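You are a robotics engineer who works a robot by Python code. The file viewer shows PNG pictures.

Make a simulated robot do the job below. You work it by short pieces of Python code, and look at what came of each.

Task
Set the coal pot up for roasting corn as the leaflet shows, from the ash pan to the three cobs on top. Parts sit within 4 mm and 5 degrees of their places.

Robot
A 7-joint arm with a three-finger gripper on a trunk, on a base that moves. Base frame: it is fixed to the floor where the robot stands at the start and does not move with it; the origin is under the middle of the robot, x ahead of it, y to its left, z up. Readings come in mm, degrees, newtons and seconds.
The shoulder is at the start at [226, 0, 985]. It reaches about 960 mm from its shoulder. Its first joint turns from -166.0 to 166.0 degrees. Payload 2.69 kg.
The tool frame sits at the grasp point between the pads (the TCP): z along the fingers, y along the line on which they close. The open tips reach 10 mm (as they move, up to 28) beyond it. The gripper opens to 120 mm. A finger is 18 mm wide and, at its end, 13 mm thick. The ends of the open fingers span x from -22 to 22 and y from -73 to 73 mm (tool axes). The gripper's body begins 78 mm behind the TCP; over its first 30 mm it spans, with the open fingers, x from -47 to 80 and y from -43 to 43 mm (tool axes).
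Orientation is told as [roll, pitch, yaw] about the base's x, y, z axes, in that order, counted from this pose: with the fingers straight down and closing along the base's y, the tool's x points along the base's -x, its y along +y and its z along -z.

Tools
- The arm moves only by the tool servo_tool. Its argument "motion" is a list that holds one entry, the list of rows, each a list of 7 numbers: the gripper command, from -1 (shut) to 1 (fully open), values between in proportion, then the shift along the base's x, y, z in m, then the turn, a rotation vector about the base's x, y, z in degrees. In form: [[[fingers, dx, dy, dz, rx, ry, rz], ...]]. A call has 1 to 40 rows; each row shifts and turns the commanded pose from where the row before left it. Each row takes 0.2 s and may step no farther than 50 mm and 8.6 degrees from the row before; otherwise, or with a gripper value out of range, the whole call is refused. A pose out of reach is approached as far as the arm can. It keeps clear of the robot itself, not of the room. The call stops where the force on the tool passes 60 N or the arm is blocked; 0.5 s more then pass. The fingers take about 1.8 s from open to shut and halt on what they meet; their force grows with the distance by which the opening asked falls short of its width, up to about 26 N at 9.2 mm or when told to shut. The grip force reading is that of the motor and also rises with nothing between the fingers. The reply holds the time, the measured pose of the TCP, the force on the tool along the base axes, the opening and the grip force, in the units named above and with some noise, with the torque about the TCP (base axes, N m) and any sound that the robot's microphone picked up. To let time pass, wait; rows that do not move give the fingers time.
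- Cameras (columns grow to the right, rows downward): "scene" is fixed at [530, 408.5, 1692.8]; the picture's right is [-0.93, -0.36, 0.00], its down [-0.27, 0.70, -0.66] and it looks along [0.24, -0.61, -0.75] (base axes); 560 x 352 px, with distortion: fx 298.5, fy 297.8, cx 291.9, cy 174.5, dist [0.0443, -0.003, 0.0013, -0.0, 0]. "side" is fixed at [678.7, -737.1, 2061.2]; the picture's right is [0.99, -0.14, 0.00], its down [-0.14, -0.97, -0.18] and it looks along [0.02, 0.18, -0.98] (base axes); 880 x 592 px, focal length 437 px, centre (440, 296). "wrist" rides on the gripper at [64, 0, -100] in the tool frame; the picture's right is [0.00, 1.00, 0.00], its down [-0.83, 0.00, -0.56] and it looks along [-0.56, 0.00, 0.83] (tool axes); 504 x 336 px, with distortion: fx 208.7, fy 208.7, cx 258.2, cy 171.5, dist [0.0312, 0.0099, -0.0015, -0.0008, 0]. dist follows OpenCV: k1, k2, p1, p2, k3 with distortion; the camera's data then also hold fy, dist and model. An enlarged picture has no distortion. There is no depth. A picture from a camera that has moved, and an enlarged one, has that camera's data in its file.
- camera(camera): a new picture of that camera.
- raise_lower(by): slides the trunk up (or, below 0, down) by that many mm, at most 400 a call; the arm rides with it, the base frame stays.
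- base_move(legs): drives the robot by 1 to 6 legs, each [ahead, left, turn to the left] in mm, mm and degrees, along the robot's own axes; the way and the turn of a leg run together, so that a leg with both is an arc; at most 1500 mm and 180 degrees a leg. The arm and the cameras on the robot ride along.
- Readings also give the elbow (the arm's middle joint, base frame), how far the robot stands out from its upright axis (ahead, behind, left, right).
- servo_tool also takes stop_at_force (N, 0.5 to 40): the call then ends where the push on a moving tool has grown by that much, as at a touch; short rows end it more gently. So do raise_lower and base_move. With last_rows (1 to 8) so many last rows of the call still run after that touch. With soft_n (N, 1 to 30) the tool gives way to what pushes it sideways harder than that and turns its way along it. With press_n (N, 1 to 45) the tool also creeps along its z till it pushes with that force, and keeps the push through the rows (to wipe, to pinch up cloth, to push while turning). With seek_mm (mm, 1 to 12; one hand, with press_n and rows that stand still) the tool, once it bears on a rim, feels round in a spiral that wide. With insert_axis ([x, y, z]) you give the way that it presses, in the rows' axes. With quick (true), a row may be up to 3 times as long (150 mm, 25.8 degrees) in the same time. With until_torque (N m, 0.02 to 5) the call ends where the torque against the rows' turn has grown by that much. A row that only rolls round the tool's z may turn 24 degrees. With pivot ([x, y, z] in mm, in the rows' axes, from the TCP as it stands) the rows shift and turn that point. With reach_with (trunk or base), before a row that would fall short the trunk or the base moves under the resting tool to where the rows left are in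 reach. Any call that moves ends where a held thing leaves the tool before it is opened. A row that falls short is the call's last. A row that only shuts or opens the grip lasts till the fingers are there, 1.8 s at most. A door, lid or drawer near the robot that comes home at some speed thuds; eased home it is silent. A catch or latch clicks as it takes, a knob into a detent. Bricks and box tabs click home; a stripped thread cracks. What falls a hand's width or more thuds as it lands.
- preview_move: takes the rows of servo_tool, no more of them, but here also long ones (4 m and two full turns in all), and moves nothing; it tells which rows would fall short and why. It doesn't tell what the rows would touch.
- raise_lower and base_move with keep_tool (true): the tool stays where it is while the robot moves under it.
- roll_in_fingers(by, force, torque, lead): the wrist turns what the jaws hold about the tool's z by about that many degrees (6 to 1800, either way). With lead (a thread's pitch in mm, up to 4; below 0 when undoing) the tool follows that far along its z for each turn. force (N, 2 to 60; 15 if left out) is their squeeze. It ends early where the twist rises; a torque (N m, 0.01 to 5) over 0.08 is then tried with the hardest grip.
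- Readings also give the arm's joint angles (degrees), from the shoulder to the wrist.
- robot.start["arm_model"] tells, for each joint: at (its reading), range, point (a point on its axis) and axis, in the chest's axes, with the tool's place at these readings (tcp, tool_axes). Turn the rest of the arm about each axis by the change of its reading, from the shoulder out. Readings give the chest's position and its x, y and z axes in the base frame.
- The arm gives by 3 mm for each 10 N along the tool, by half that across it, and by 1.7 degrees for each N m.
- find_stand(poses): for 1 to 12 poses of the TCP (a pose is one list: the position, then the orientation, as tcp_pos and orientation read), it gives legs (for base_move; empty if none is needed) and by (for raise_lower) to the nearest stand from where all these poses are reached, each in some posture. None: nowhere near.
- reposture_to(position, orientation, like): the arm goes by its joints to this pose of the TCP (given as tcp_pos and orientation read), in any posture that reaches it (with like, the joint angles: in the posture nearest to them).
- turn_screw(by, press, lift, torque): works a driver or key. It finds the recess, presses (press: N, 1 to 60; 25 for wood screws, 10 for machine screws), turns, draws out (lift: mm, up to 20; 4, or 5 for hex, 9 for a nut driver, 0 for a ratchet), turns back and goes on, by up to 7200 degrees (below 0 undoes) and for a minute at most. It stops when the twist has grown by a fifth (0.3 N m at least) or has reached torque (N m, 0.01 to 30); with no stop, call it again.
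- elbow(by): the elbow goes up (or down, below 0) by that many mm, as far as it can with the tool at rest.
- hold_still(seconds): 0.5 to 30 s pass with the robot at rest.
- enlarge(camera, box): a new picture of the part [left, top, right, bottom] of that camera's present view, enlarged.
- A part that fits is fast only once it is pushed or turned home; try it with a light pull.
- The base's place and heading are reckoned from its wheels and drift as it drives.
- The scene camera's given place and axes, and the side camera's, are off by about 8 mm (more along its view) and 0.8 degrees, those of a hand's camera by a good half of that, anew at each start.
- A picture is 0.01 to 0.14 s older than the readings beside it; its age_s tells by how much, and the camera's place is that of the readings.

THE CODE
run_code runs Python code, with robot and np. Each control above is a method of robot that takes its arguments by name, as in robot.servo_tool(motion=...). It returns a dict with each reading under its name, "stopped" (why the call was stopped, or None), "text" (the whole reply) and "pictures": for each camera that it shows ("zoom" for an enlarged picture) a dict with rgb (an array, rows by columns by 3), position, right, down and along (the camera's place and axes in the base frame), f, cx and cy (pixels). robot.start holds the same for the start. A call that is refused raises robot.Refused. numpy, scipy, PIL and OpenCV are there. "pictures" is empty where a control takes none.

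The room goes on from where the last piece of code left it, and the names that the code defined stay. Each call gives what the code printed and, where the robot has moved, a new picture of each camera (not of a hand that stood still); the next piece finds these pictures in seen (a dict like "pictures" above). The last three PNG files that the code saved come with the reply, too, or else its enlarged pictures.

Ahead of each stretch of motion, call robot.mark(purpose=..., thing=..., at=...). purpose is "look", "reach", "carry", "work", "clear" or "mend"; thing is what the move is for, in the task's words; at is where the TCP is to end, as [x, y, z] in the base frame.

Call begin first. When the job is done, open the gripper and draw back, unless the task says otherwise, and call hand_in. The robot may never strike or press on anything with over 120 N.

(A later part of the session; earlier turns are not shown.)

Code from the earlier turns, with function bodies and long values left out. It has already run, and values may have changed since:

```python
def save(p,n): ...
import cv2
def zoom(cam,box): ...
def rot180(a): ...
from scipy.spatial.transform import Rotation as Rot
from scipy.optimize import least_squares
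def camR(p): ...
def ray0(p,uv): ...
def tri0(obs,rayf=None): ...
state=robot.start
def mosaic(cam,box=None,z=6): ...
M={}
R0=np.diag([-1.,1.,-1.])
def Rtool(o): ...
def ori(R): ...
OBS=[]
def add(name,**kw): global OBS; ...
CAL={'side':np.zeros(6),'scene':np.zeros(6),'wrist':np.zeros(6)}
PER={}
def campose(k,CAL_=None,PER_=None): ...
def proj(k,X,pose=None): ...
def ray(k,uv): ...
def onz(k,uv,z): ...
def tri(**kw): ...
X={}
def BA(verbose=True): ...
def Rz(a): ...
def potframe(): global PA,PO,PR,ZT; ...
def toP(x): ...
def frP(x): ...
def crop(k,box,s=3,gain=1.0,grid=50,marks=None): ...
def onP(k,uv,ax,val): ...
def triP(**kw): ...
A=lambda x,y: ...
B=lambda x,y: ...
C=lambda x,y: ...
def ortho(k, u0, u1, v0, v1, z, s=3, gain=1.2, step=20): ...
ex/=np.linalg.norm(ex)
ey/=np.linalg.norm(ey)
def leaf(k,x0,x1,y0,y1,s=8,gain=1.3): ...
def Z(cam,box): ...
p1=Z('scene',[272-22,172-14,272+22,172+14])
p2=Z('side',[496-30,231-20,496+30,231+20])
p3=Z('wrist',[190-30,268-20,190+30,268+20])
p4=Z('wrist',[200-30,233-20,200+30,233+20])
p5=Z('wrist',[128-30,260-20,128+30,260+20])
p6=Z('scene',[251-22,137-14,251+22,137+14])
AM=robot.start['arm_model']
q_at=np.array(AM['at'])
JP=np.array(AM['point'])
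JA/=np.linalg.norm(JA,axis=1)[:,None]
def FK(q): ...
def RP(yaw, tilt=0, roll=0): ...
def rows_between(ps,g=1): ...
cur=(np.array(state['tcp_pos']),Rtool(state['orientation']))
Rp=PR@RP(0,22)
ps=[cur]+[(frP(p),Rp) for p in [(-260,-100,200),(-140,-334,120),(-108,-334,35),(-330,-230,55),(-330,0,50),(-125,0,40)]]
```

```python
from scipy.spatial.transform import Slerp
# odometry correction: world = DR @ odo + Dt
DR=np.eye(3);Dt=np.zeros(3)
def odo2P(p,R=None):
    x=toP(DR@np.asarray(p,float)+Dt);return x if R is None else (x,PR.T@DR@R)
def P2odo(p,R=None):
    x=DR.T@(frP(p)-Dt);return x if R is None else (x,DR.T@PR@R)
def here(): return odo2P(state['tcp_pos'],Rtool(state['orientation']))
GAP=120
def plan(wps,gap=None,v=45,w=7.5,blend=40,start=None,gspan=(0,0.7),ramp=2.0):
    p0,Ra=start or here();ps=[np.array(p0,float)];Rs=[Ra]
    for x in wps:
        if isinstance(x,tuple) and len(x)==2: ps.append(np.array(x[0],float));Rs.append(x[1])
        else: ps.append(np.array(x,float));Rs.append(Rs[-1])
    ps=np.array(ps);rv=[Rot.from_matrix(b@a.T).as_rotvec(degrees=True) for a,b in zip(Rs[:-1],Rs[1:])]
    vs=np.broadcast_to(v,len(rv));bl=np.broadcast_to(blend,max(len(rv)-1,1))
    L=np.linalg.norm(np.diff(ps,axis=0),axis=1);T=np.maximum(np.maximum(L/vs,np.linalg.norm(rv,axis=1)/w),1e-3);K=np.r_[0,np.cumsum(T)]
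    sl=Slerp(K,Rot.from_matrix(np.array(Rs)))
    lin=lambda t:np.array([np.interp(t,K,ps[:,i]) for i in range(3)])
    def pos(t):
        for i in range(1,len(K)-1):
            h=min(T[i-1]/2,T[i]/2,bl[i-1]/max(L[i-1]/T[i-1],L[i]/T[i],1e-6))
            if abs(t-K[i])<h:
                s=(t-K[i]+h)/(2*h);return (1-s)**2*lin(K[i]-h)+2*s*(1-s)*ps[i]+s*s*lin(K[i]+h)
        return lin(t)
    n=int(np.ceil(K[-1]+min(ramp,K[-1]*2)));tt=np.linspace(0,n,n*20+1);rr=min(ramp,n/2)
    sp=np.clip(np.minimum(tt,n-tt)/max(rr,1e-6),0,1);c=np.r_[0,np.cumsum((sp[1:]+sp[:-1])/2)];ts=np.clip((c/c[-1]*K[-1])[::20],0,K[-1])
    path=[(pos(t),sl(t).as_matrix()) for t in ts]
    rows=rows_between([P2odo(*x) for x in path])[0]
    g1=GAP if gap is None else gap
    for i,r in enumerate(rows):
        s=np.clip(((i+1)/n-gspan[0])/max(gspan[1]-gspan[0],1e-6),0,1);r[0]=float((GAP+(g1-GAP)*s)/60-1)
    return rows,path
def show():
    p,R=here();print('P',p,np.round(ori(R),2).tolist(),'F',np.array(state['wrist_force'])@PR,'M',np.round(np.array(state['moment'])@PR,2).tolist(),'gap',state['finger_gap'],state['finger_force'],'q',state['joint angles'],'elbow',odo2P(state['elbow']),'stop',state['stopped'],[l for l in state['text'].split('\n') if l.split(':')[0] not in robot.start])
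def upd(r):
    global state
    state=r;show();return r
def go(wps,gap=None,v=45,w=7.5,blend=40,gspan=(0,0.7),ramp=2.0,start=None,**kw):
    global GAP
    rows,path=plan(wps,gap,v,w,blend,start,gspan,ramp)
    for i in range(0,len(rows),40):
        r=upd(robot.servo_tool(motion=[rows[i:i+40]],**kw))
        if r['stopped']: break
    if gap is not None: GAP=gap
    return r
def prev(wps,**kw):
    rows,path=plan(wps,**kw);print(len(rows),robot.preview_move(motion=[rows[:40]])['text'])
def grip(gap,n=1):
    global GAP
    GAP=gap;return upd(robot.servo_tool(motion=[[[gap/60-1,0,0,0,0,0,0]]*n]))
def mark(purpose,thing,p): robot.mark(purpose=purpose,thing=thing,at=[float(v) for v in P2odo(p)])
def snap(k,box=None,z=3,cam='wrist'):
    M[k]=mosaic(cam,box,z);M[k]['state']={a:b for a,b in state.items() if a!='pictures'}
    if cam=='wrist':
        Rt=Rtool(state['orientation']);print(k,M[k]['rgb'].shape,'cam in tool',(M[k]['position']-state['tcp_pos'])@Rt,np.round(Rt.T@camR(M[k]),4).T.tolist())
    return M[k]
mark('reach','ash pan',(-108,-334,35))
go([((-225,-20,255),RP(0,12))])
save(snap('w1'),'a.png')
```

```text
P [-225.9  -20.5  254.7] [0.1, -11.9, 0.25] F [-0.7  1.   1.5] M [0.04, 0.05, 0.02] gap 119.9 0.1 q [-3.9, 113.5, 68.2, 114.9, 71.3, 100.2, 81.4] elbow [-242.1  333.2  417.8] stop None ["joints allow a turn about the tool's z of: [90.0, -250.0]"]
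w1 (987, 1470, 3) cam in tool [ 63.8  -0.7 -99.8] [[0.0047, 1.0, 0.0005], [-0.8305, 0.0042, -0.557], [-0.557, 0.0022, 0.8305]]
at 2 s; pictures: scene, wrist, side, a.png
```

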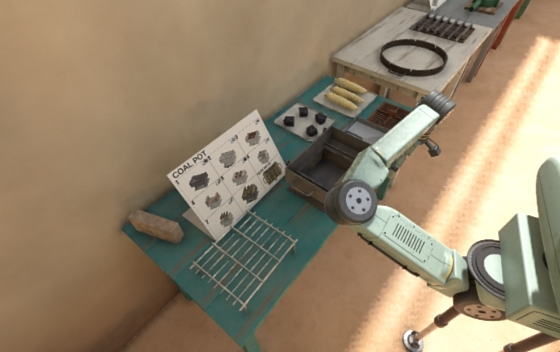

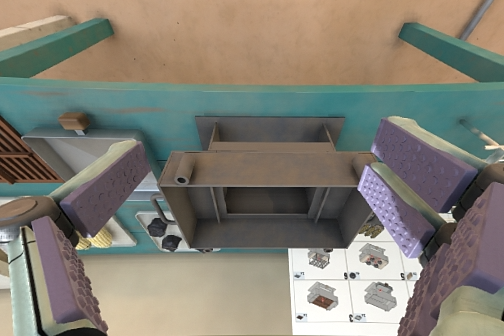

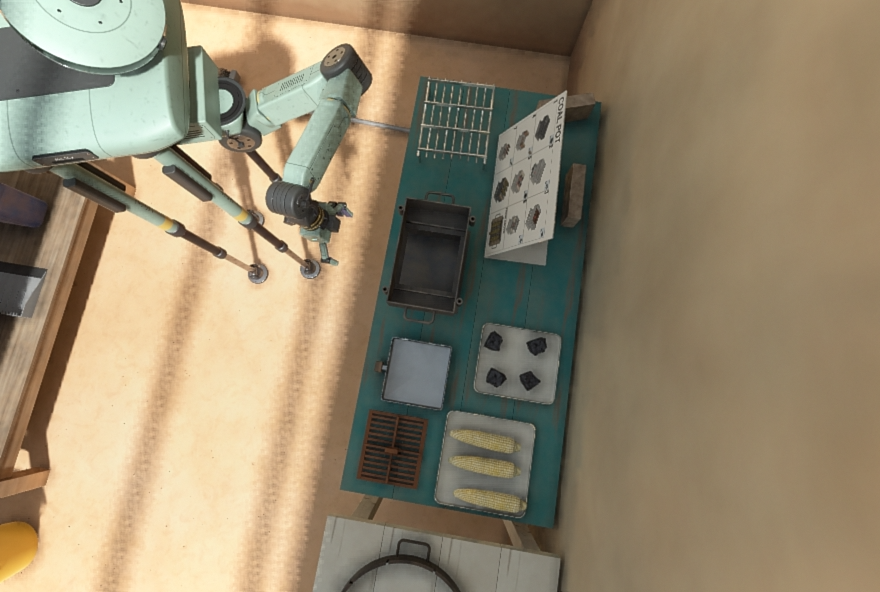

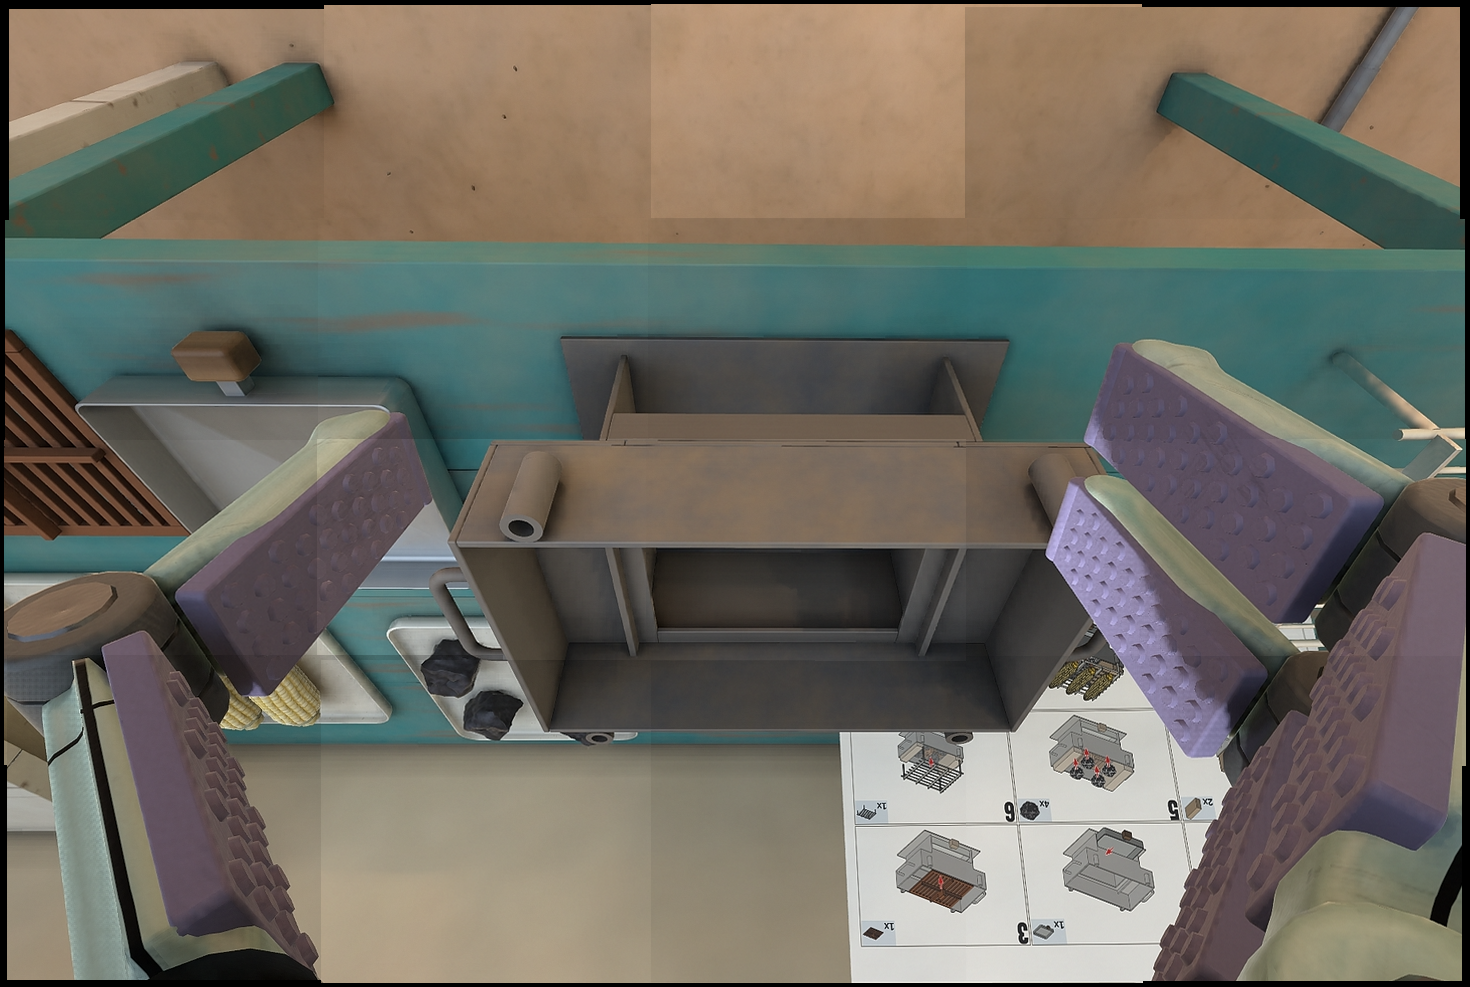

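```python
print(state['text'])
add('tNR',w1=(522,527));add('tFR',w1=(598.5,738.5));add('tFL',w1=(958,738.5));add('bNL',w1=(1009,340.5));add('bNR',w1=(561,338));add('pNR',w1=(448,541));add('pFR',w1=(546,731));add('pFL',w1=(1016,731));add('rR0',w1=(1399,434));add('L1',w1=(1183,823));add('L2',w1=(1018,824.5));add('gFL',w1=None)
BA();potframe()
snap('side1',[240,170,387,269],6,'side');snap('scene1',[350,85,450,195],6,'scene')
save(M['side1'],'a.png');save(M['scene1'],'b.png');save(crop('w1',[430,320,1050,760],2.5,1.4),'c.png')
```

```text
time_s: 2.5
tcp_pos: [461.0, -351.8, 977.4]
orientation: [0.1, -11.9, -17.3]
wrist_force: [-0.4, 1.2, 1.5]
moment: [0.05, 0.04, 0.02]
finger_gap: 119.9
finger_force: 0.1
joint angles: [-3.9, 113.5, 68.2, 114.9, 71.3, 100.2, 81.4]
elbow: [552.2, -9.7, 1140.5]
joints allow a turn about the tool's z of: [90.0, -250.0]
trunk travel left (down, up): [-562.0, 52.0]
robot x, y, heading: [-1.9, 0.1, 0.1]
stands out: [629.0, 306.0, 306.0, 429.0]
chest position: [125.9, 0.5, 984.2]
chest axes: [[1.0, 0.0, -0.0001], [0.0, 1.0, 0.0001], [0.0001, -0.0001, 1.0]]
{'side': [-1.4, -7.5, -2.71, -0.46, -0.45, 0.11], 'scene': [3.89, -3.19, 5.32, -0.06, -0.2, 0.16], 'wrist': [-2.37, 2.28, 8.0, 0.21, 0.18, 0.01]} {'T': np.float64(722.137549668837), 't': np.float64(878.0556485804583), 'p': np.float64(876.9253411286479), 'b': np.float64(724.6749292421924), 'g': np.float64(730.303143498117)}
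L1 [1018.4 -152.1  886.9] []
L2 [ 982.  -281.7  886.7] []
L3 [ 976.1 -140.9  810.5] []
L4 [ 939.8 -268.9  810.7] [('scene0', [-0.2, -2.5]), ('w0', [2.2, -0.3])]
LTL [1115.   -30.4  987.7] []
LTR [1001.4 -435.3  987.6] []
TFL [1330.3   82.4  722.2] []
TFR [  925.6 -1207.8   722.2] []
TNL [739.8 267.4 722.2] []
TNR [  333.1 -1020.    722.1] []
TS1R [  480.8 -1066.4   722.1] []
TS2L [1034.7  175.4  722.1] []
TS3L [1182.1  128.7  722.2] []
bFL [ 825.6 -303.4  724.7] []
bFR [ 745.9 -560.9  724.7] []
bNL [ 626.  -240.8  724.7] []
bNR [ 545.5 -497.8  724.7] []
f1 [  192.  -1008.5     2.2] []
f2 [  141.3 -1046.5     3.1] []
gFL [ 614.1 -860.6  730.4] []
gFR [  555.6 -1048.2   730.2] [('scene0', [-1.0, -1.3])]
gNL [ 445.6 -807.2  730.3] [('scene0', [1.6, -0.3])]
gNR [ 386.3 -995.   730.3] []
pFL [ 822.  -281.3  877. ] []
pFR [ 729.4 -576.2  876.9] []
pNL [ 642.  -224.6  876.9] []
pNR [ 548.9 -519.9  876.9] []
rL0 [765.8 203.4 798.7] []
rL1 [791.1 196.4 800. ] []
rL2 [816.1 189.5 800.3] []
rL3 [841.3 182.8 800.4] []
rL4 [866.4 175.6 800.4] []
rL5 [891.5 168.6 800.6] []
rL6 [916.6 161.8 800.9] []
rL7 [941.4 154.9 800.5] []
rL8 [966.9 147.9 799.2] []
rR0 [692.8 -62.  798.9] []
rR1 [718.2 -69.2 800.3] []
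rR2 [743.4 -76.  800.9] []
rR3 [768.6 -83.1 800.8] []
rR4 [793.5 -90.1 800.9] []
rR5 [818.7 -96.9 800.8] []
rR6 [ 843.8 -103.9  800.7] []
rR7 [ 869.  -110.8  800.2] []
rR8 [ 893.6 -117.5  799.6] []
tFL [ 820.6 -317.3  878. ] [('scene0', [1.4, -0.9])]
tFR [ 748.6 -546.1  878.1] []
tNL [ 621.7 -254.5  878.1] []
tNR [ 549.6 -483.1  878. ] []
[ 685.1 -400.3  722.1] -17.51932022389258
at 2 s; pictures: a.png, b.png, c.png
```

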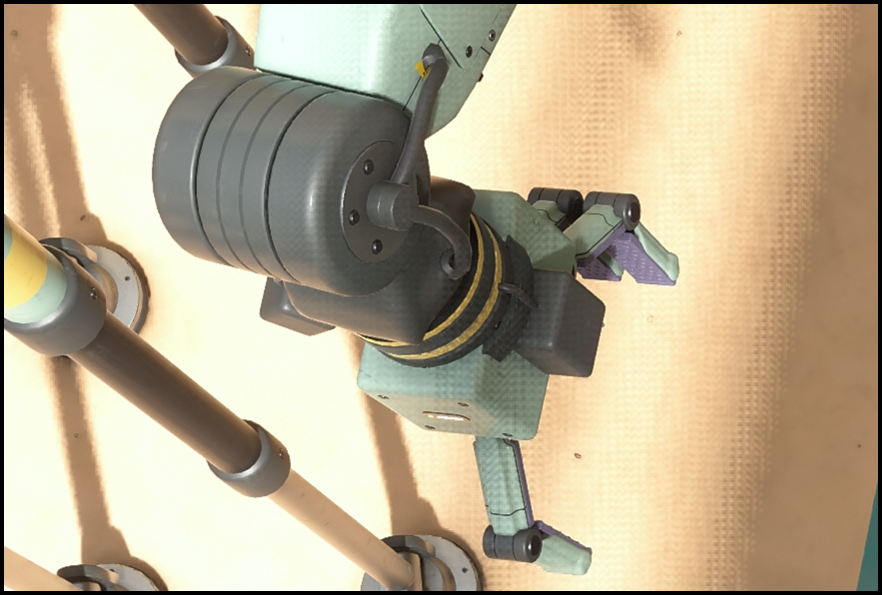

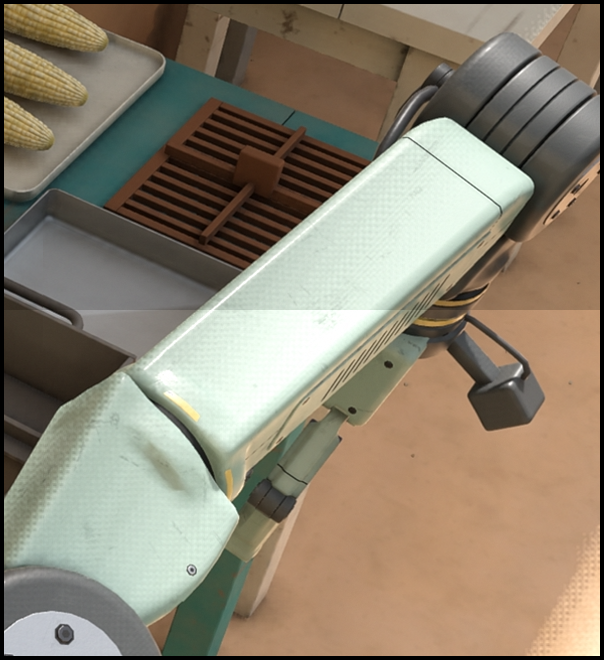

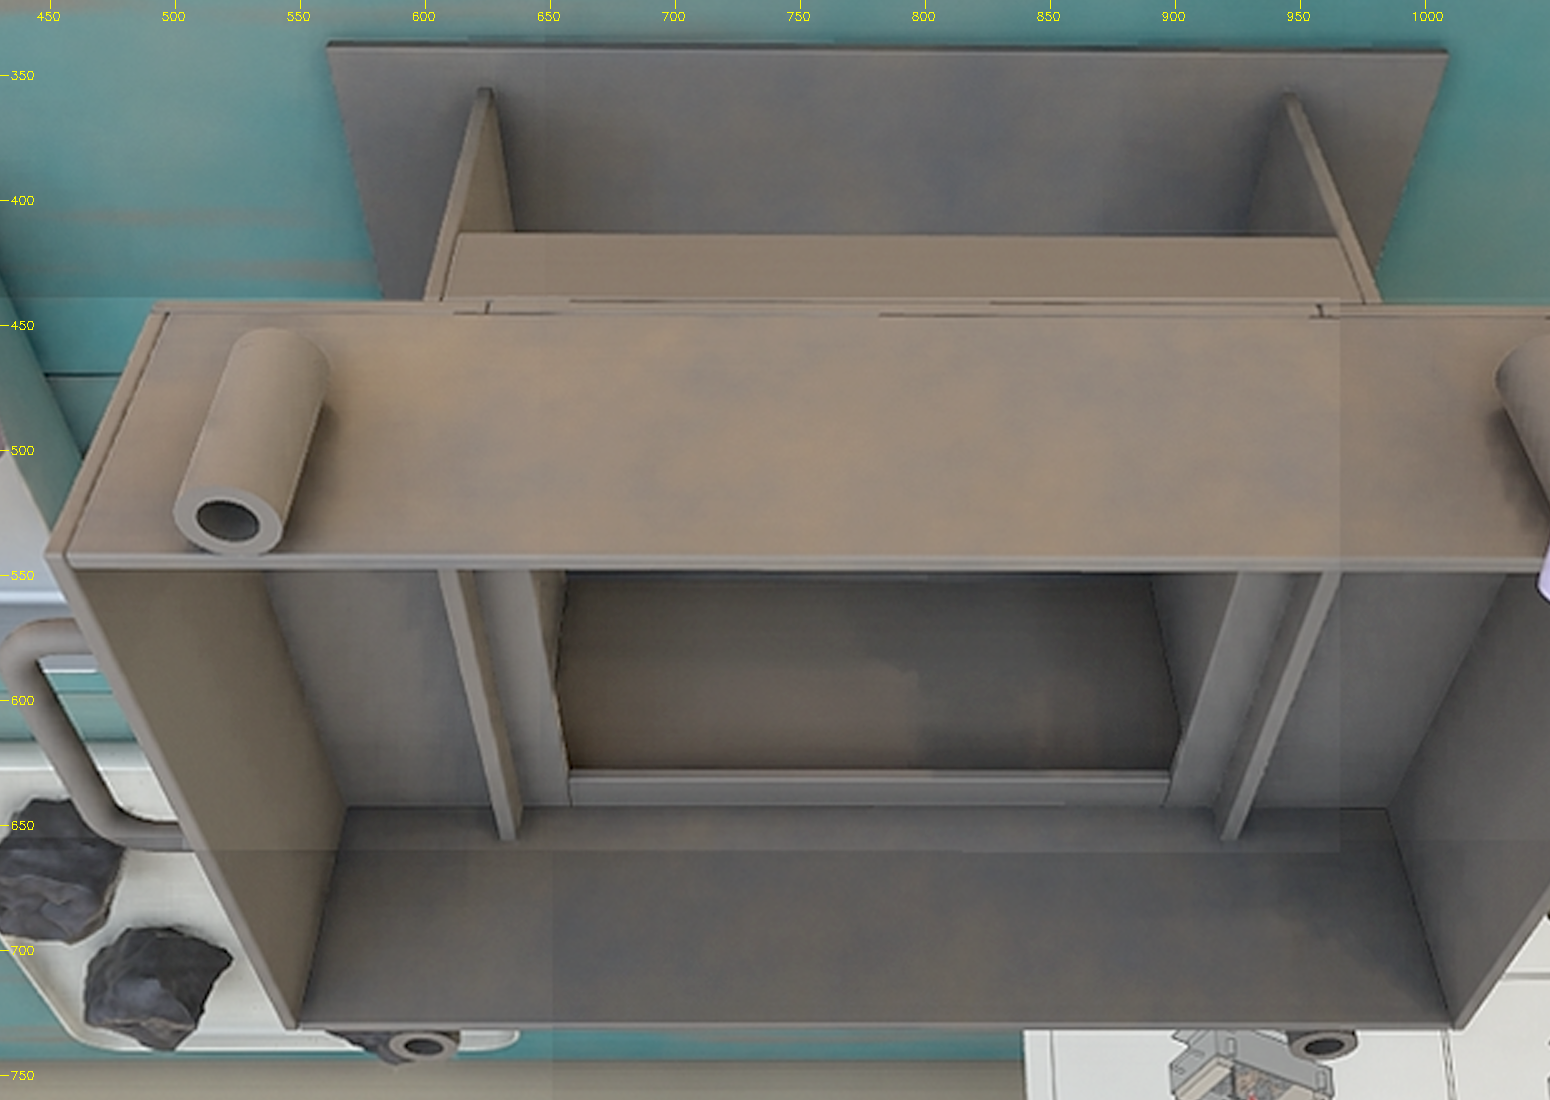

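```python
st0={a:b for a,b in robot.start.items() if a!='pictures'}
for k in ('w0','side0','scene0'): M[k]['state']=st0
def fkpose(s):
    p,R,_=FK(np.array(s['joint angles']));C=np.array(s['chest axes']).T
    return C@p+s['chest position'],C@R
for k in ('w0','w1'):
    s=M[k]['state'];p,R=fkpose(s);print(p,s['tcp_pos'],np.round(ori(R),2).tolist(),s['orientation'],(M[k]['position']-p)@R,np.round(R.T@camR(M[k]),4).T.tolist())
TOBS=[]  # (fn(params)->tool point, picture, uv, sigma)
def scr(sx,sy,i): return lambda t:np.array([sx*t[0],sy*t[1],t[2+i]])
def pad(c,s,sy): return lambda t:np.array([c*t[4]+s*t[5],sy*t[7],t[6]])
TP0=np.array([19,43,-115,-83,13,8.7,10,60.]);TPS=np.array([10,10,20,20,.5,.5,.7,.3]);TP=TP0.copy()
for k,uvs in [('side0',[(299,497),(388,486),(319,553),(404,542)]),('side1',[(383,397),(463,404),(430,427),(508,435)])]:
    for f,uv in zip([scr(1,-1,0),scr(-1,-1,0),scr(1,-1,1),scr(-1,-1,1)],uvs): TOBS.append((f,k,np.array(uv)+.5,1.0))
TOBS+=[(scr(-1,1,0),'scene0',np.array((1344.5,795.5)),1.),(scr(-1,1,1),'scene0',np.array((1334.5,851.5)),1.),(scr(1,1,0),'scene1',np.array((388.5,364.5)),1.),(scr(1,1,1),'scene1',np.array((352.5,410.5)),1.)]
for f,uv in [(pad(0,1,-1),(535,553)),(pad(0,-1,-1),(574,668)),(pad(1,1,1),(1484,460)),(pad(1,-1,1),(1442,590)),(pad(-1,1,1),(1424,640)),(pad(-1,-1,1),(1391,742))]:
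    TOBS.append((f,'w0',np.array(uv),3.));TOBS.append((f,'w1',(np.array(uv)-[M['w0']['cx'],M['w0']['cy']])*.75+[M['w1']['cx'],M['w1']['cy']],3.))
for k in M: M[k]['sid']=M[k]['state']['time_s']
def BA(verbose=True):
    global TP
    names=sorted({o[0] for o in OBS});groups={'T':725,'t':870,'p':875,'b':728,'g':732}
    for n in names:
        if n not in X:
            ob=[(o[1],o[2]) for o in OBS if o[0]==n]
            X[n]=tri0(ob,ray)[0] if len(ob)>1 else onz(*ob[0],groups[n[0]])
    cams=['side','scene','wrist'];gs=list(groups)
    ks=sorted({o[1] for o in OBS}|{o[1] for o in TOBS});sids=sorted({M[k]['sid'] for k in ks});wk=[k for k in ks if M[k]['cam']=='wrist']
    x0=np.concatenate([CAL[c] for c in cams]+[[groups[g] for g in gs],TP,np.zeros(6*len(sids)+6*len(wk))]+[X[n] for n in names])
    def un(x):
        it=[0]
        def tk(n): it[0]+=n;return x[it[0]-n:it[0]]
        return {c:tk(6) for c in cams},dict(zip(gs,tk(len(gs)))),tk(len(TP)),{s:tk(6) for s in sids},{k:tk(6) for k in wk},{n:tk(3) for n in names}
    RT={k:Rtool(M[k]['state']['orientation']) for k in ks}
    def res(x):
        C,G,tp,E,E2,Y=un(x);per={k:E[M[k]['sid']]+E2[k] for k in wk};ps={k:campose(k,C,per) for k in ks}
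        r=[(proj(k,Y[n],ps[k])-uv)/1.0 for n,k,uv in OBS]
        r+= [C['side']/[6,6,10,.5,.5,.5],C['scene']/[6,6,10,.5,.5,.5],C['wrist']/[3,3,5,.3,.3,.3],(tp-TP0)/TPS]
        r+=[e/[.7,.7,.7,.1,.1,.1] for e in E.values()]+[e/[.5,.5,.5,.05,.05,.05] for e in E2.values()]
        r.append([(Y[n][2]-G[n[0]])/0.3 for n in names if n[0] in G]);r.append([(Y[n][2]-2)/3 for n in names if n[0]=='f'])
        for f,k,uv,sg in TOBS:
            e=E[M[k]['sid']];d=RT[k]@f(tp);r.append((proj(k,M[k]['state']['tcp_pos']+e[:3]+d+np.cross(np.radians(e[3:]),d-RT[k]@[64,0,-100]),ps[k])-uv)/sg)
        return np.concatenate(r)
    s=least_squares(res,x0,method='lm')
    C,G,TP,E,E2,Y=un(s.x);CAL.update(C);X.update(Y);PER.update({k:E[M[k]['sid']]+E2[k] for k in wk})
    print({k:np.round(v,2).tolist() for k,v in C.items()},np.array(list(G.values())),TP,'cost',s.cost);print({k:np.round(v,2).tolist() for k,v in E.items()},{k:np.round(v,2).tolist() for k,v in E2.items()});print(s.fun[-2*len(TOBS):])
    print([(n,k,np.round(proj(k,X[n])-uv,1).tolist()) for n,k,uv in OBS if np.linalg.norm(proj(k,X[n])-uv)>1.8])
BA();potframe()
```

```text
[ 571.2  -57.  1026.9] [571.4, -57.2, 1027.0] [-0.01, -0.04, 0.04] [0.1, 0.0, -0.1] [  65.7   -0.2 -100.1] [[0.0041, 1.0, 0.0008], [-0.8319, 0.0039, -0.5549], [-0.5549, 0.0016, 0.8319]]
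[ 460.8 -351.4  978.1] [461.0, -351.8, 977.4] [0.1, -12.0, -17.31] [0.1, -11.9, -17.3] [ 63.5  -1.1 -99.2] [[0.005, 1.0, 0.0004], [-0.8314, 0.0043, -0.5556], [-0.5556, 0.0024, 0.8315]]
{'side': [1.36, -6.52, 4.19, -0.37, -0.5, 0.18], 'scene': [1.2, -0.97, 9.24, -0.11, -0.18, 0.21], 'wrist': [0.2, 1.2, 12.77, 0.24, 0.1, 0.12]} [718.2 873.5 872.4 720.7 726.2] [  17.1   42.5 -127.2  -91.1   13.     9.     9.8   60.1] cost 51.364712959316776
{0.0: [0.05, 0.1, -0.34, -0.08, -0.01, -0.01], 2.5: [-0.08, -0.15, 0.42, 0.0, 0.03, 0.0]} {'w0': [1.03, -0.26, -0.01, -0.0, -0.02, -0.01], 'w1': [-0.78, 0.52, -0.27, 0.01, 0.03, 0.01]}
[ 0.2  0.4  0.2 -0.3 -0.3  0.2  0.6 -0.2  0.2 -0.2  0.3  0.5 -0.2  0.1 -0.4 -0.2  0.5 -0.6  0.6  0.2  0.1 -0.1 -0.3  0.2  0.7 -0.   0.1 -0.2  0.2
 -0.2 -0.2 -0.2  0.2  0.6  0.6 -0.4 -0.4  0.4  0.1 -0.4 -0.   0.6  0.3 -0.2 -0.4  0.2  0.  -0.4]
[('L4', 'scene0', [-0.1, -2.6]), ('L4', 'w0', [2.3, -0.3])]
[ 687.1 -398.7  718.2] -17.606015599327034
at 2 s; pictures: none, as the robot has not moved
```

```python
RC=camR(dict(right=[0.0046,1,0.0006],down=[-0.8314,0.0041,-0.5556],along=[-0.5556,0.002,0.8315]));TC=np.array([64.,0,-100])
def toolpose(s,pic=None):
    p,R=fkpose(s);ps=[np.array(s['tcp_pos'])];Rs=[Rtool(s['orientation'])]
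    if np.linalg.norm(p-ps[0])<2: ps.append(p);Rs.append(R)
    if pic is not None: Rs.append(camR(pic)@RC.T)
    return np.mean(ps,0),Rot.from_matrix(np.array(Rs)).mean().as_matrix()
def fixw(k):
    m=M[k]
    if 'odo' not in m: m['odo']=toolpose(m['state'],m)
    p,R=m['odo'];p=DR@p+Dt;R=DR@R;Rc=R@RC
    m.update(position=p+R@TC,right=Rc[:,0],down=Rc[:,1],along=Rc[:,2])
def snap(k,box=None,z=3,cam='wrist'):
    M[k]=mosaic(cam,box,z);M[k]['state']={a:b for a,b in state.items() if a!='pictures'};M[k]['sid']=state['time_s'];PER.pop(k,None)
    if cam=='wrist': fixw(k)
    return M[k]
def here(): return odo2P(*toolpose(state))
fixw('w0');fixw('w1');add('L4',scene0=None,side0=None,w0=None)
BA();potframe()
for n in ['tFL','pFL','bFL','bNR','TNL','TNR','gNL','gFL','gFR','gNR']:print(n,toP(X[n]),end=' ')
A=lambda x,y:(430+x/2.5,1880+y/2.5);B=lambda x,y:(1400+x/3,230+y/3);C=lambda x,y:(430+x/2.5,320+y/2.5)
print('\nslot',[onP('w1',C(*q),0,-94.5) for q in [(492,89),(459,234),(1284,92),(1339,238)]])
print('ribs',[onP('w1',C(*q),0,91.5) for q in [(501,839),(516,839),(1222,840),(1237,840),(347,806),(1388,809)]])
print('pan rim',triP(scene0=B(230,322),side0=(848,2336)),triP(scene0=B(818,582),side0=(489,2276),w1=(77,407)))
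print('pan edges',[onP('side0',A(*q),2,32) for q in [(400,60),(1100,174),(1195,280),(1066,1080),(960,1140),(230,1015),(148,900),(292,140)]])
print('knob',[onP('side0',A(*q),2,26) for q in [(115,412),(88,577),(51,490),(166,500)]])
print('stem',triP(scene0=B(668,784),side0=(517,2098),w1=(227,396)),triP(scene0=B(645,810),side0=(520,2074),w1=(247,396)))
def box(c,h,R=np.eye(3)):
    import itertools
    V=[np.array(s) for s in itertools.product((-1,1),repeat=3)]
    return [frP(np.array([c+R@(a*h),c+R@(b*h)])) for i,a in enumerate(V) for b in V[i+1:] if np.abs(a-b).sum()==2]
mk=box(np.array([-100,-332.6,15.]),np.array([11,16,13]))+box(np.array([14.7,-332.5,16.]),np.array([91,94.3,16]))
save(crop('w1',[60,300,440,440],4,1.3,marks=mk),'a.png');save(crop('scene0',[1560,400,1700,570],5,1.3,marks=mk),'b.png')
```

```text
{'side': [1.14, -6.94, 4.06, -0.39, -0.5, 0.19], 'scene': [1.09, -1.04, 9.61, -0.11, -0.16, 0.21], 'wrist': [-0.15, 0.45, 12.39, 0.23, 0.04, 0.1]} [718.1 873.6 872.6 720.8 726.2] [  17.1   42.7 -127.6  -91.4   13.     9.     9.8   60.1] cost 38.90827162233954
{0.0: [-0.01, 0.03, -0.32, -0.09, 0.01, -0.01], 2.5: [-0.02, -0.08, 0.42, 0.02, 0.02, 0.01]} {'w0': [0.06, 0.05, 0.09, -0.0, -0.01, -0.0], 'w1': [0.04, -0.07, -0.18, 0.01, 0.01, 0.0]}
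[ 0.2  0.4  0.2 -0.4 -0.4  0.1  0.6 -0.2  0.1 -0.1  0.3  0.5 -0.2  0.1 -0.4 -0.2  0.5 -0.5  0.7  0.3  0.1 -0.1 -0.3  0.2  0.4 -0.1  0.4  0.1 -0.
 -0.3  0.1 -0.1  0.4  0.3  0.2 -0.1 -0.2  0.2 -0.2 -0.1  0.1  0.4  0.   0.  -0.2  0.1 -0.2 -0.3]
[]
[ 687.  -398.9  718.1] -17.617353900880897
tFL [104.1 119.7 155.5] pFL [ 94.5 154.4 154.5] bFL [104.4 134.5   2.7] bNR [-104.4 -134.8    2.7] TNL [-149.1  652.3    0.1] TNR [-148.7 -695.6    0. ] gNL [-105.7 -459.4    8. ] gFL [  70.8 -459.5    8.1] gFR [  71.5 -655.5    8. ] gNR [-105.6 -655.9    8.1] 
slot [array([-94.5, -96.3,   5.8]), array([-94.5, -95.7,  63.2]), array([-94.5,  96.9,   4.6]), array([-94.5,  96.2,  62.7])]
ribs [array([  91.5, -105.1,  101.1]), array([  91.5, -100.8,  101.1]), array([ 91.5, 100.9, 100.7]), array([ 91.5, 105.2, 100.7]), array([  91.5, -151. ,   90.4]), array([ 91.5, 151.3,  90.3])]
pan rim (array([ 103.7, -422.6,   33.2]), [0.2, 0.2]) (array([ -73.4, -423.8,   32.3]), [0.5, 0.2, 0.3])
pan edges [array([ -57.6, -237.7,   32. ]), array([  83.8, -237. ,   32. ]), array([ 105.8, -254.5,   32. ]), array([ 106. , -410.8,   32. ]), array([  87.6, -425.4,   32. ]), array([ -56.4, -425.8,   32. ]), array([ -76.3, -406.9,   32. ]), array([ -75.9, -256.9,   32. ])]
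knob [array([-101.5, -315.4,   26. ]), array([-100.6, -348. ,   26. ]), array([-111.1, -332.5,   26. ]), array([ -88.2, -330.7,   26. ])]
stem (array([ -76.6, -337.5,   24.6]), [0.3, 0.2, 0.4]) (array([ -76.8, -325.4,   24.6]), [0.2, 0.7, 0.5])
at 2 s; pictures: a.png, b.png
```

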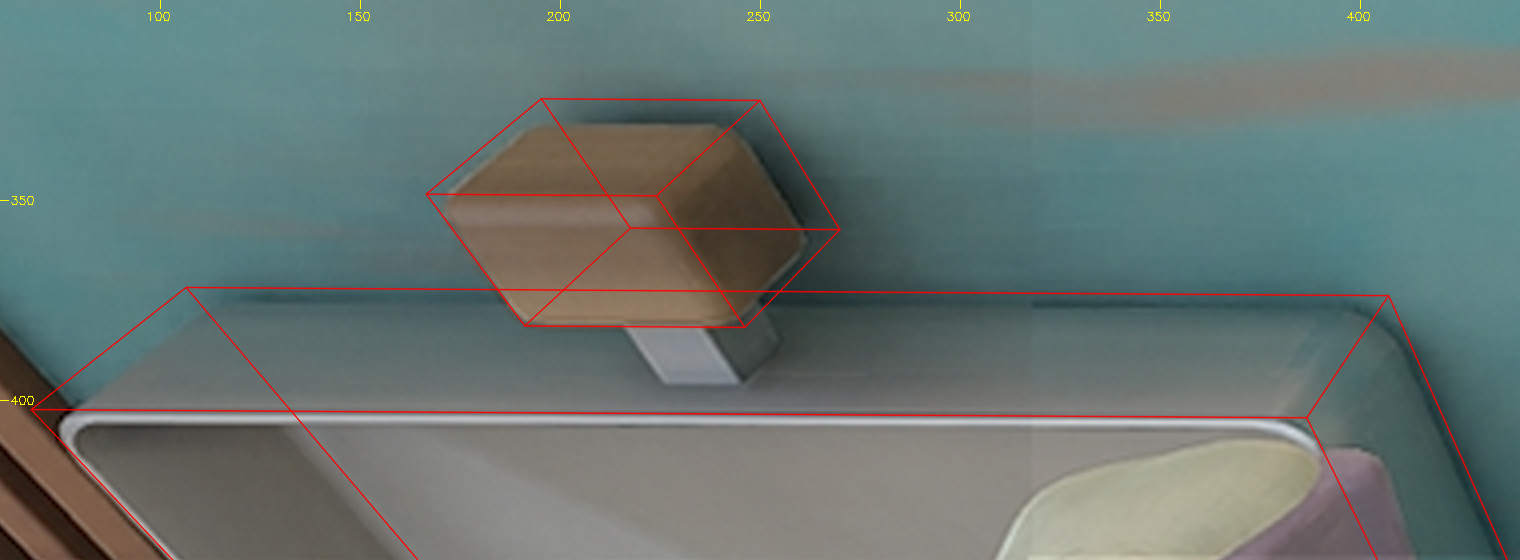

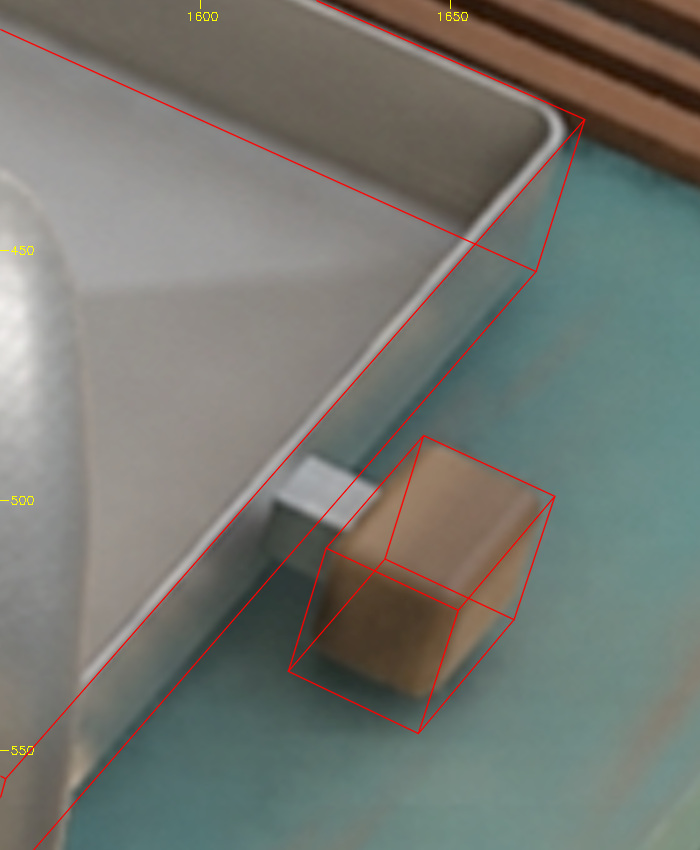

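```python
Rpan=RP(0.15,20);G=np.array([-107.8,-331.6,36.3]);ax=Rpan[:,2]
mark('reach','ash pan',G)
go([((-190,-250,165),RP(0,18)),(G-85*ax,Rpan),(G-45*ax,Rpan)],gap=50,v=[45,40,25],blend=50)
snap('w2');mk=box(np.array([-99.3,-331.6,17.5]),np.array([11,16,12]))+box(np.array([15,-331.5,16.]),np.array([91,94.1,16]))
save(crop('w2',[0,0,1470,987],1,1.2,grid=100,marks=mk+[X[n] for n in X]),'a.png')
snap('side2',[300,300,447,399],6,'side');save(M['side2'],'b.png')
```

```text
P [-121.8 -331.4   78.2] [-0.26, -20.11, 0.06] F [-0.2 -0.4 -1.2] M [-0.06, -0.03, 0.01] gap 49.3 0.1 q [49.3, 98.9, 101.5, 53.7, 96.1, 84.1, 94.3] elbow [-275.6   20.5  311.1] stop None ["joints allow a turn about the tool's z of: [70.0, -270.0]"]
at 5 s; pictures: scene, wrist, side, a.png, b.png
```

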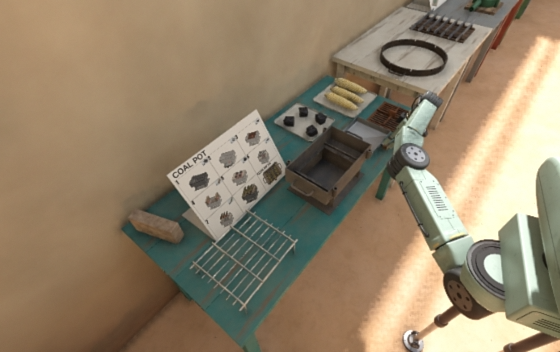

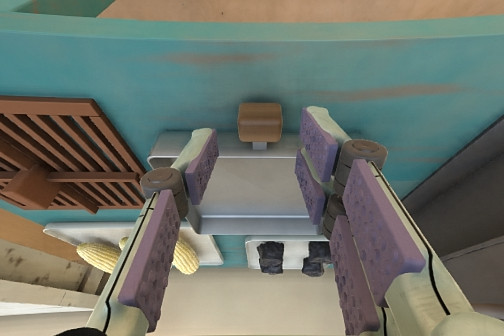

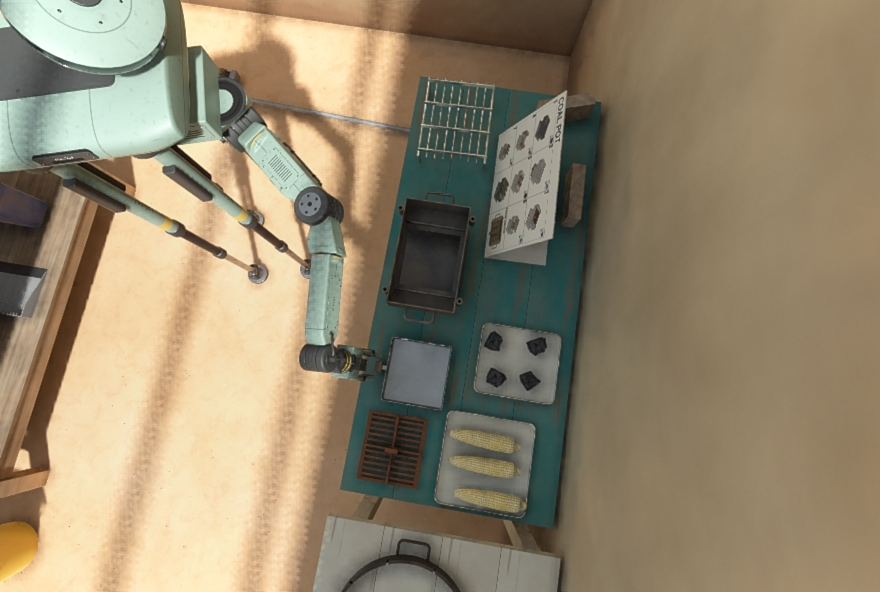

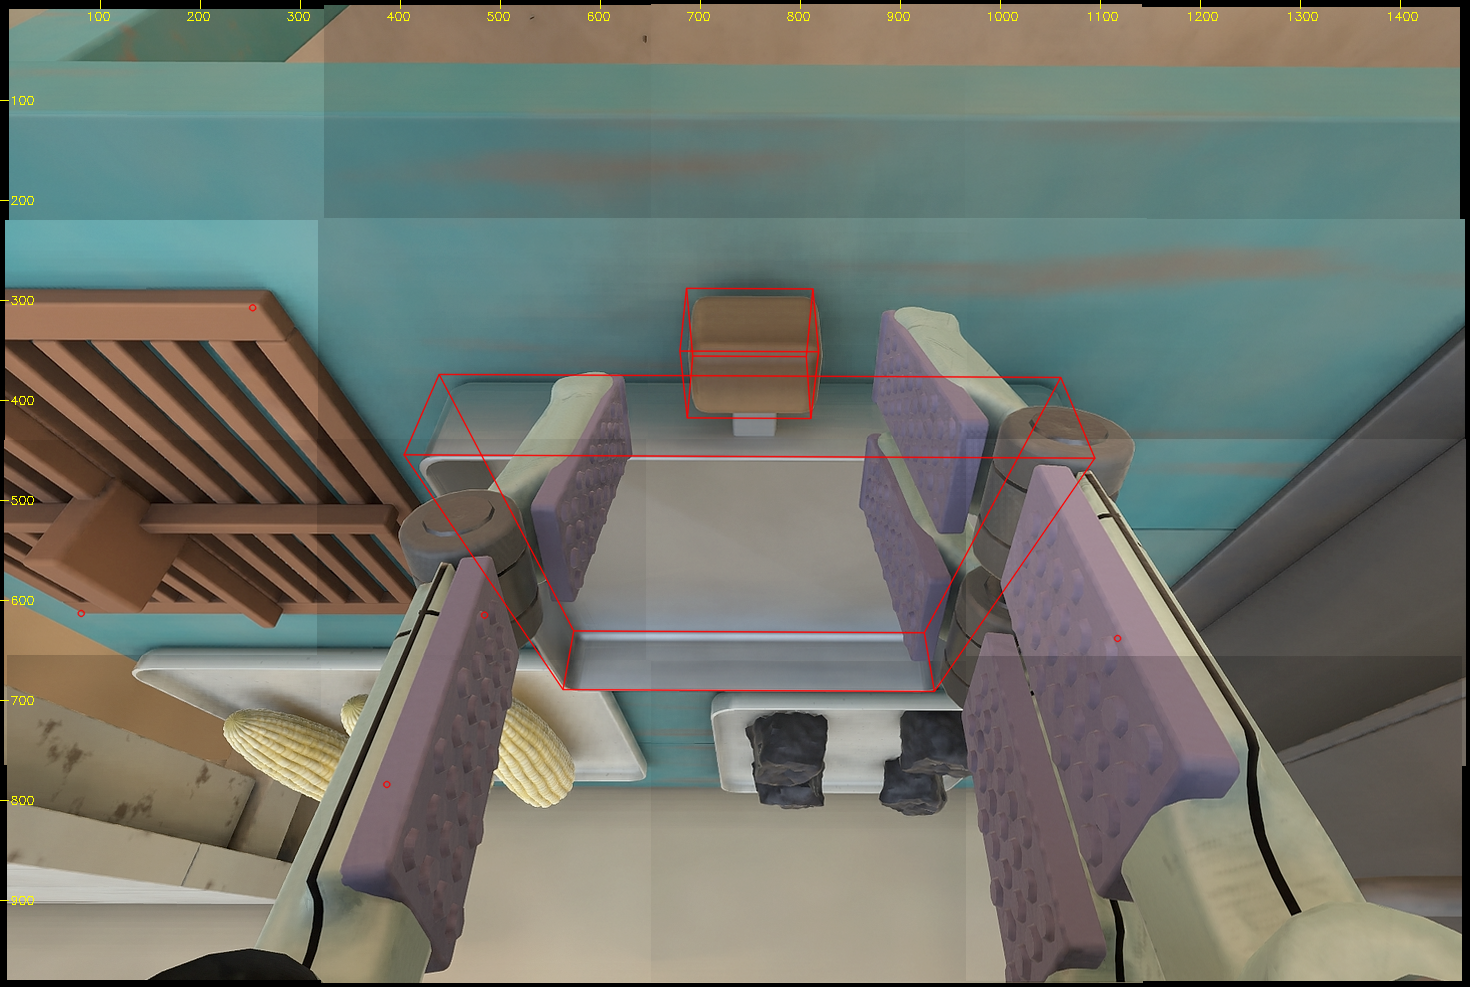

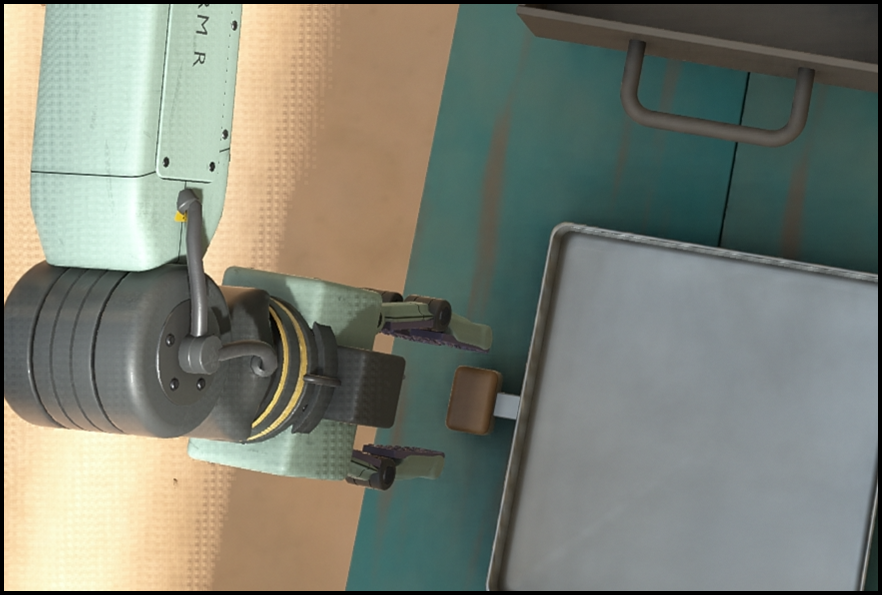

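```python
def tooltip(k,uv,ax,val):
    m=M[k];C=CAL['wrist'];o=TC+RC@C[:3];R=RC@Rot.from_rotvec(C[3:],degrees=True).as_matrix()
    d=R@np.array([(uv[0]-m['cx'])/m['f'],(uv[1]-m['cy'])/m['f'],1.]);return o+d*(val-o[ax])/d[ax]
add('s1',scene0=B(668,784),side0=(517,2098),w1=(227,396),w2=(733,436));add('s2',scene0=B(645,810),side0=(520,2074),w1=(247,396),w2=(775,436));add('gNL',w2=(263,303))
BA();potframe()
print([tooltip('w2',uv,0,x) for uv,x in [((623,377),9),((632,455),-9),((882,311),22),((873,400),4),((867,435),-4),((859,505),-22)]])
print('knuckle',tooltip('w2',(1068,426),0,24),tooltip('w2',(1134,445),0,23),tooltip('w2',(458,517),0,11),tooltip('w2',(399,535),0,10))
print(toP(X['s1']),toP(X['s2']),here()[0])
p,R=here()
for uv,x in [((490,349),-22),((494,326),-22),((445,455),-9),((440,478),-9)]:
    o,d=ray('side2',uv);o=(toP(o)-p)@R;d=d@PR@R;print(o+d*(x-o[0])/d[0])
```

```text
{'side': [1.0, -7.21, 5.79, -0.38, -0.49, 0.16], 'scene': [1.61, -0.98, 10.49, -0.13, -0.2, 0.19], 'wrist': [-0.17, 0.59, 12.34, 0.26, 0.03, 0.04]} [717.9 873.5 872.4 720.7 725. ] [  17.    42.6 -127.   -90.8   13.     9.     9.7   60.1] cost 43.61900611939778
{0.0: [0.02, 0.01, -0.43, -0.05, 0.01, -0.02], 2.5: [0.15, 0.13, 0.34, 0.04, 0.01, 0.0], 5.4: [-0.19, -0.18, 0.21, -0.06, 0.02, 0.03]} {'w0': [0.08, 0.09, 0.02, 0.01, -0.01, -0.01], 'w1': [0.08, 0.0, -0.22, 0.01, 0.01, -0.0], 'w2': [-0.1, -0.09, 0.11, -0.01, 0.01, 0.01]}
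[ 0.2  0.4  0.2 -0.3 -0.4  0.1  0.6 -0.2  0.1 -0.2  0.3  0.5 -0.2  0.1 -0.4 -0.2  0.4 -0.5  0.6  0.3  0.  -0.1 -0.4  0.2  0.4 -0.3  0.3 -0.1 -0.1
 -0.4  0.  -0.2  0.5  0.3  0.1 -0.  -0.2  0.3 -0.3 -0.1  0.1  0.5 -0.   0.1 -0.2  0.1 -0.3 -0.2]
[('gFL', 'scene0', [-1.3, 1.3])]
[ 687.1 -398.5  717.8] -17.573779684337953
[array([  9. , -24.9,  26.5]), array([ -9. , -25.1,  27.2]), array([22. , 24.7, 27.1]), array([ 4. , 25. , 27.1]), array([-4. , 24.7, 27.2]), array([-22. ,  24.9,  27.7])]
knuckle [ 24.   37.  -24.5] [ 23.   43.6 -27.2] [ 11.  -37.  -24.7] [ 10.  -43.7 -27.3]
[ -76.6 -337.    25.1] [ -76.8 -325.2   25.2] [-122.1 -331.7   78.4]
[-22.   26.4  28.9]
[-22.   37.5  28.5]
[ -9.  -26.9  28.4]
[ -9.  -38.   27.8]
at 5 s; pictures: none, as the robot has not moved
```

```python
G=np.array([-108.0,-331.1,36.5])
go([(G,Rpan)],v=18)
grip(0)
snap('w3',[168,70,336,182],3);save(crop('w3',[0,0,500,335],2,1.3),'a.png')
snap('side3',[330,320,477,419],6,'side');save(M['side3'],'b.png')
```

```text
P [-109.6 -331.1   35.8] [-0.22, -19.96, 0.01] F [-0.5  0.4  0.3] M [-0.0, 0.01, -0.01] gap 49.3 0.0 q [49.9, 95.3, 103.1, 50.8, 97.5, 80.8, 95.4] elbow [-276.4   20.3  292.4] stop None ["joints allow a turn about the tool's z of: [70.0, -270.0]"]
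P [-109.4 -331.2   35.8] [-0.22, -20.01, 0.01] F [1.3 0.8 0.7] M [0.04, -0.02, 0.07] gap 32.0 25.5 q [50.0, 95.3, 103.1, 50.7, 97.6, 80.8, 95.4] elbow [-276.4   20.3  292.4] stop None ['mean force: [-0.21, 0.26, 0.25]', "joints allow a turn about the tool's z of: [70.0, -270.0]"]
at 8 s; pictures: scene, wrist, side, a.png, b.png
```

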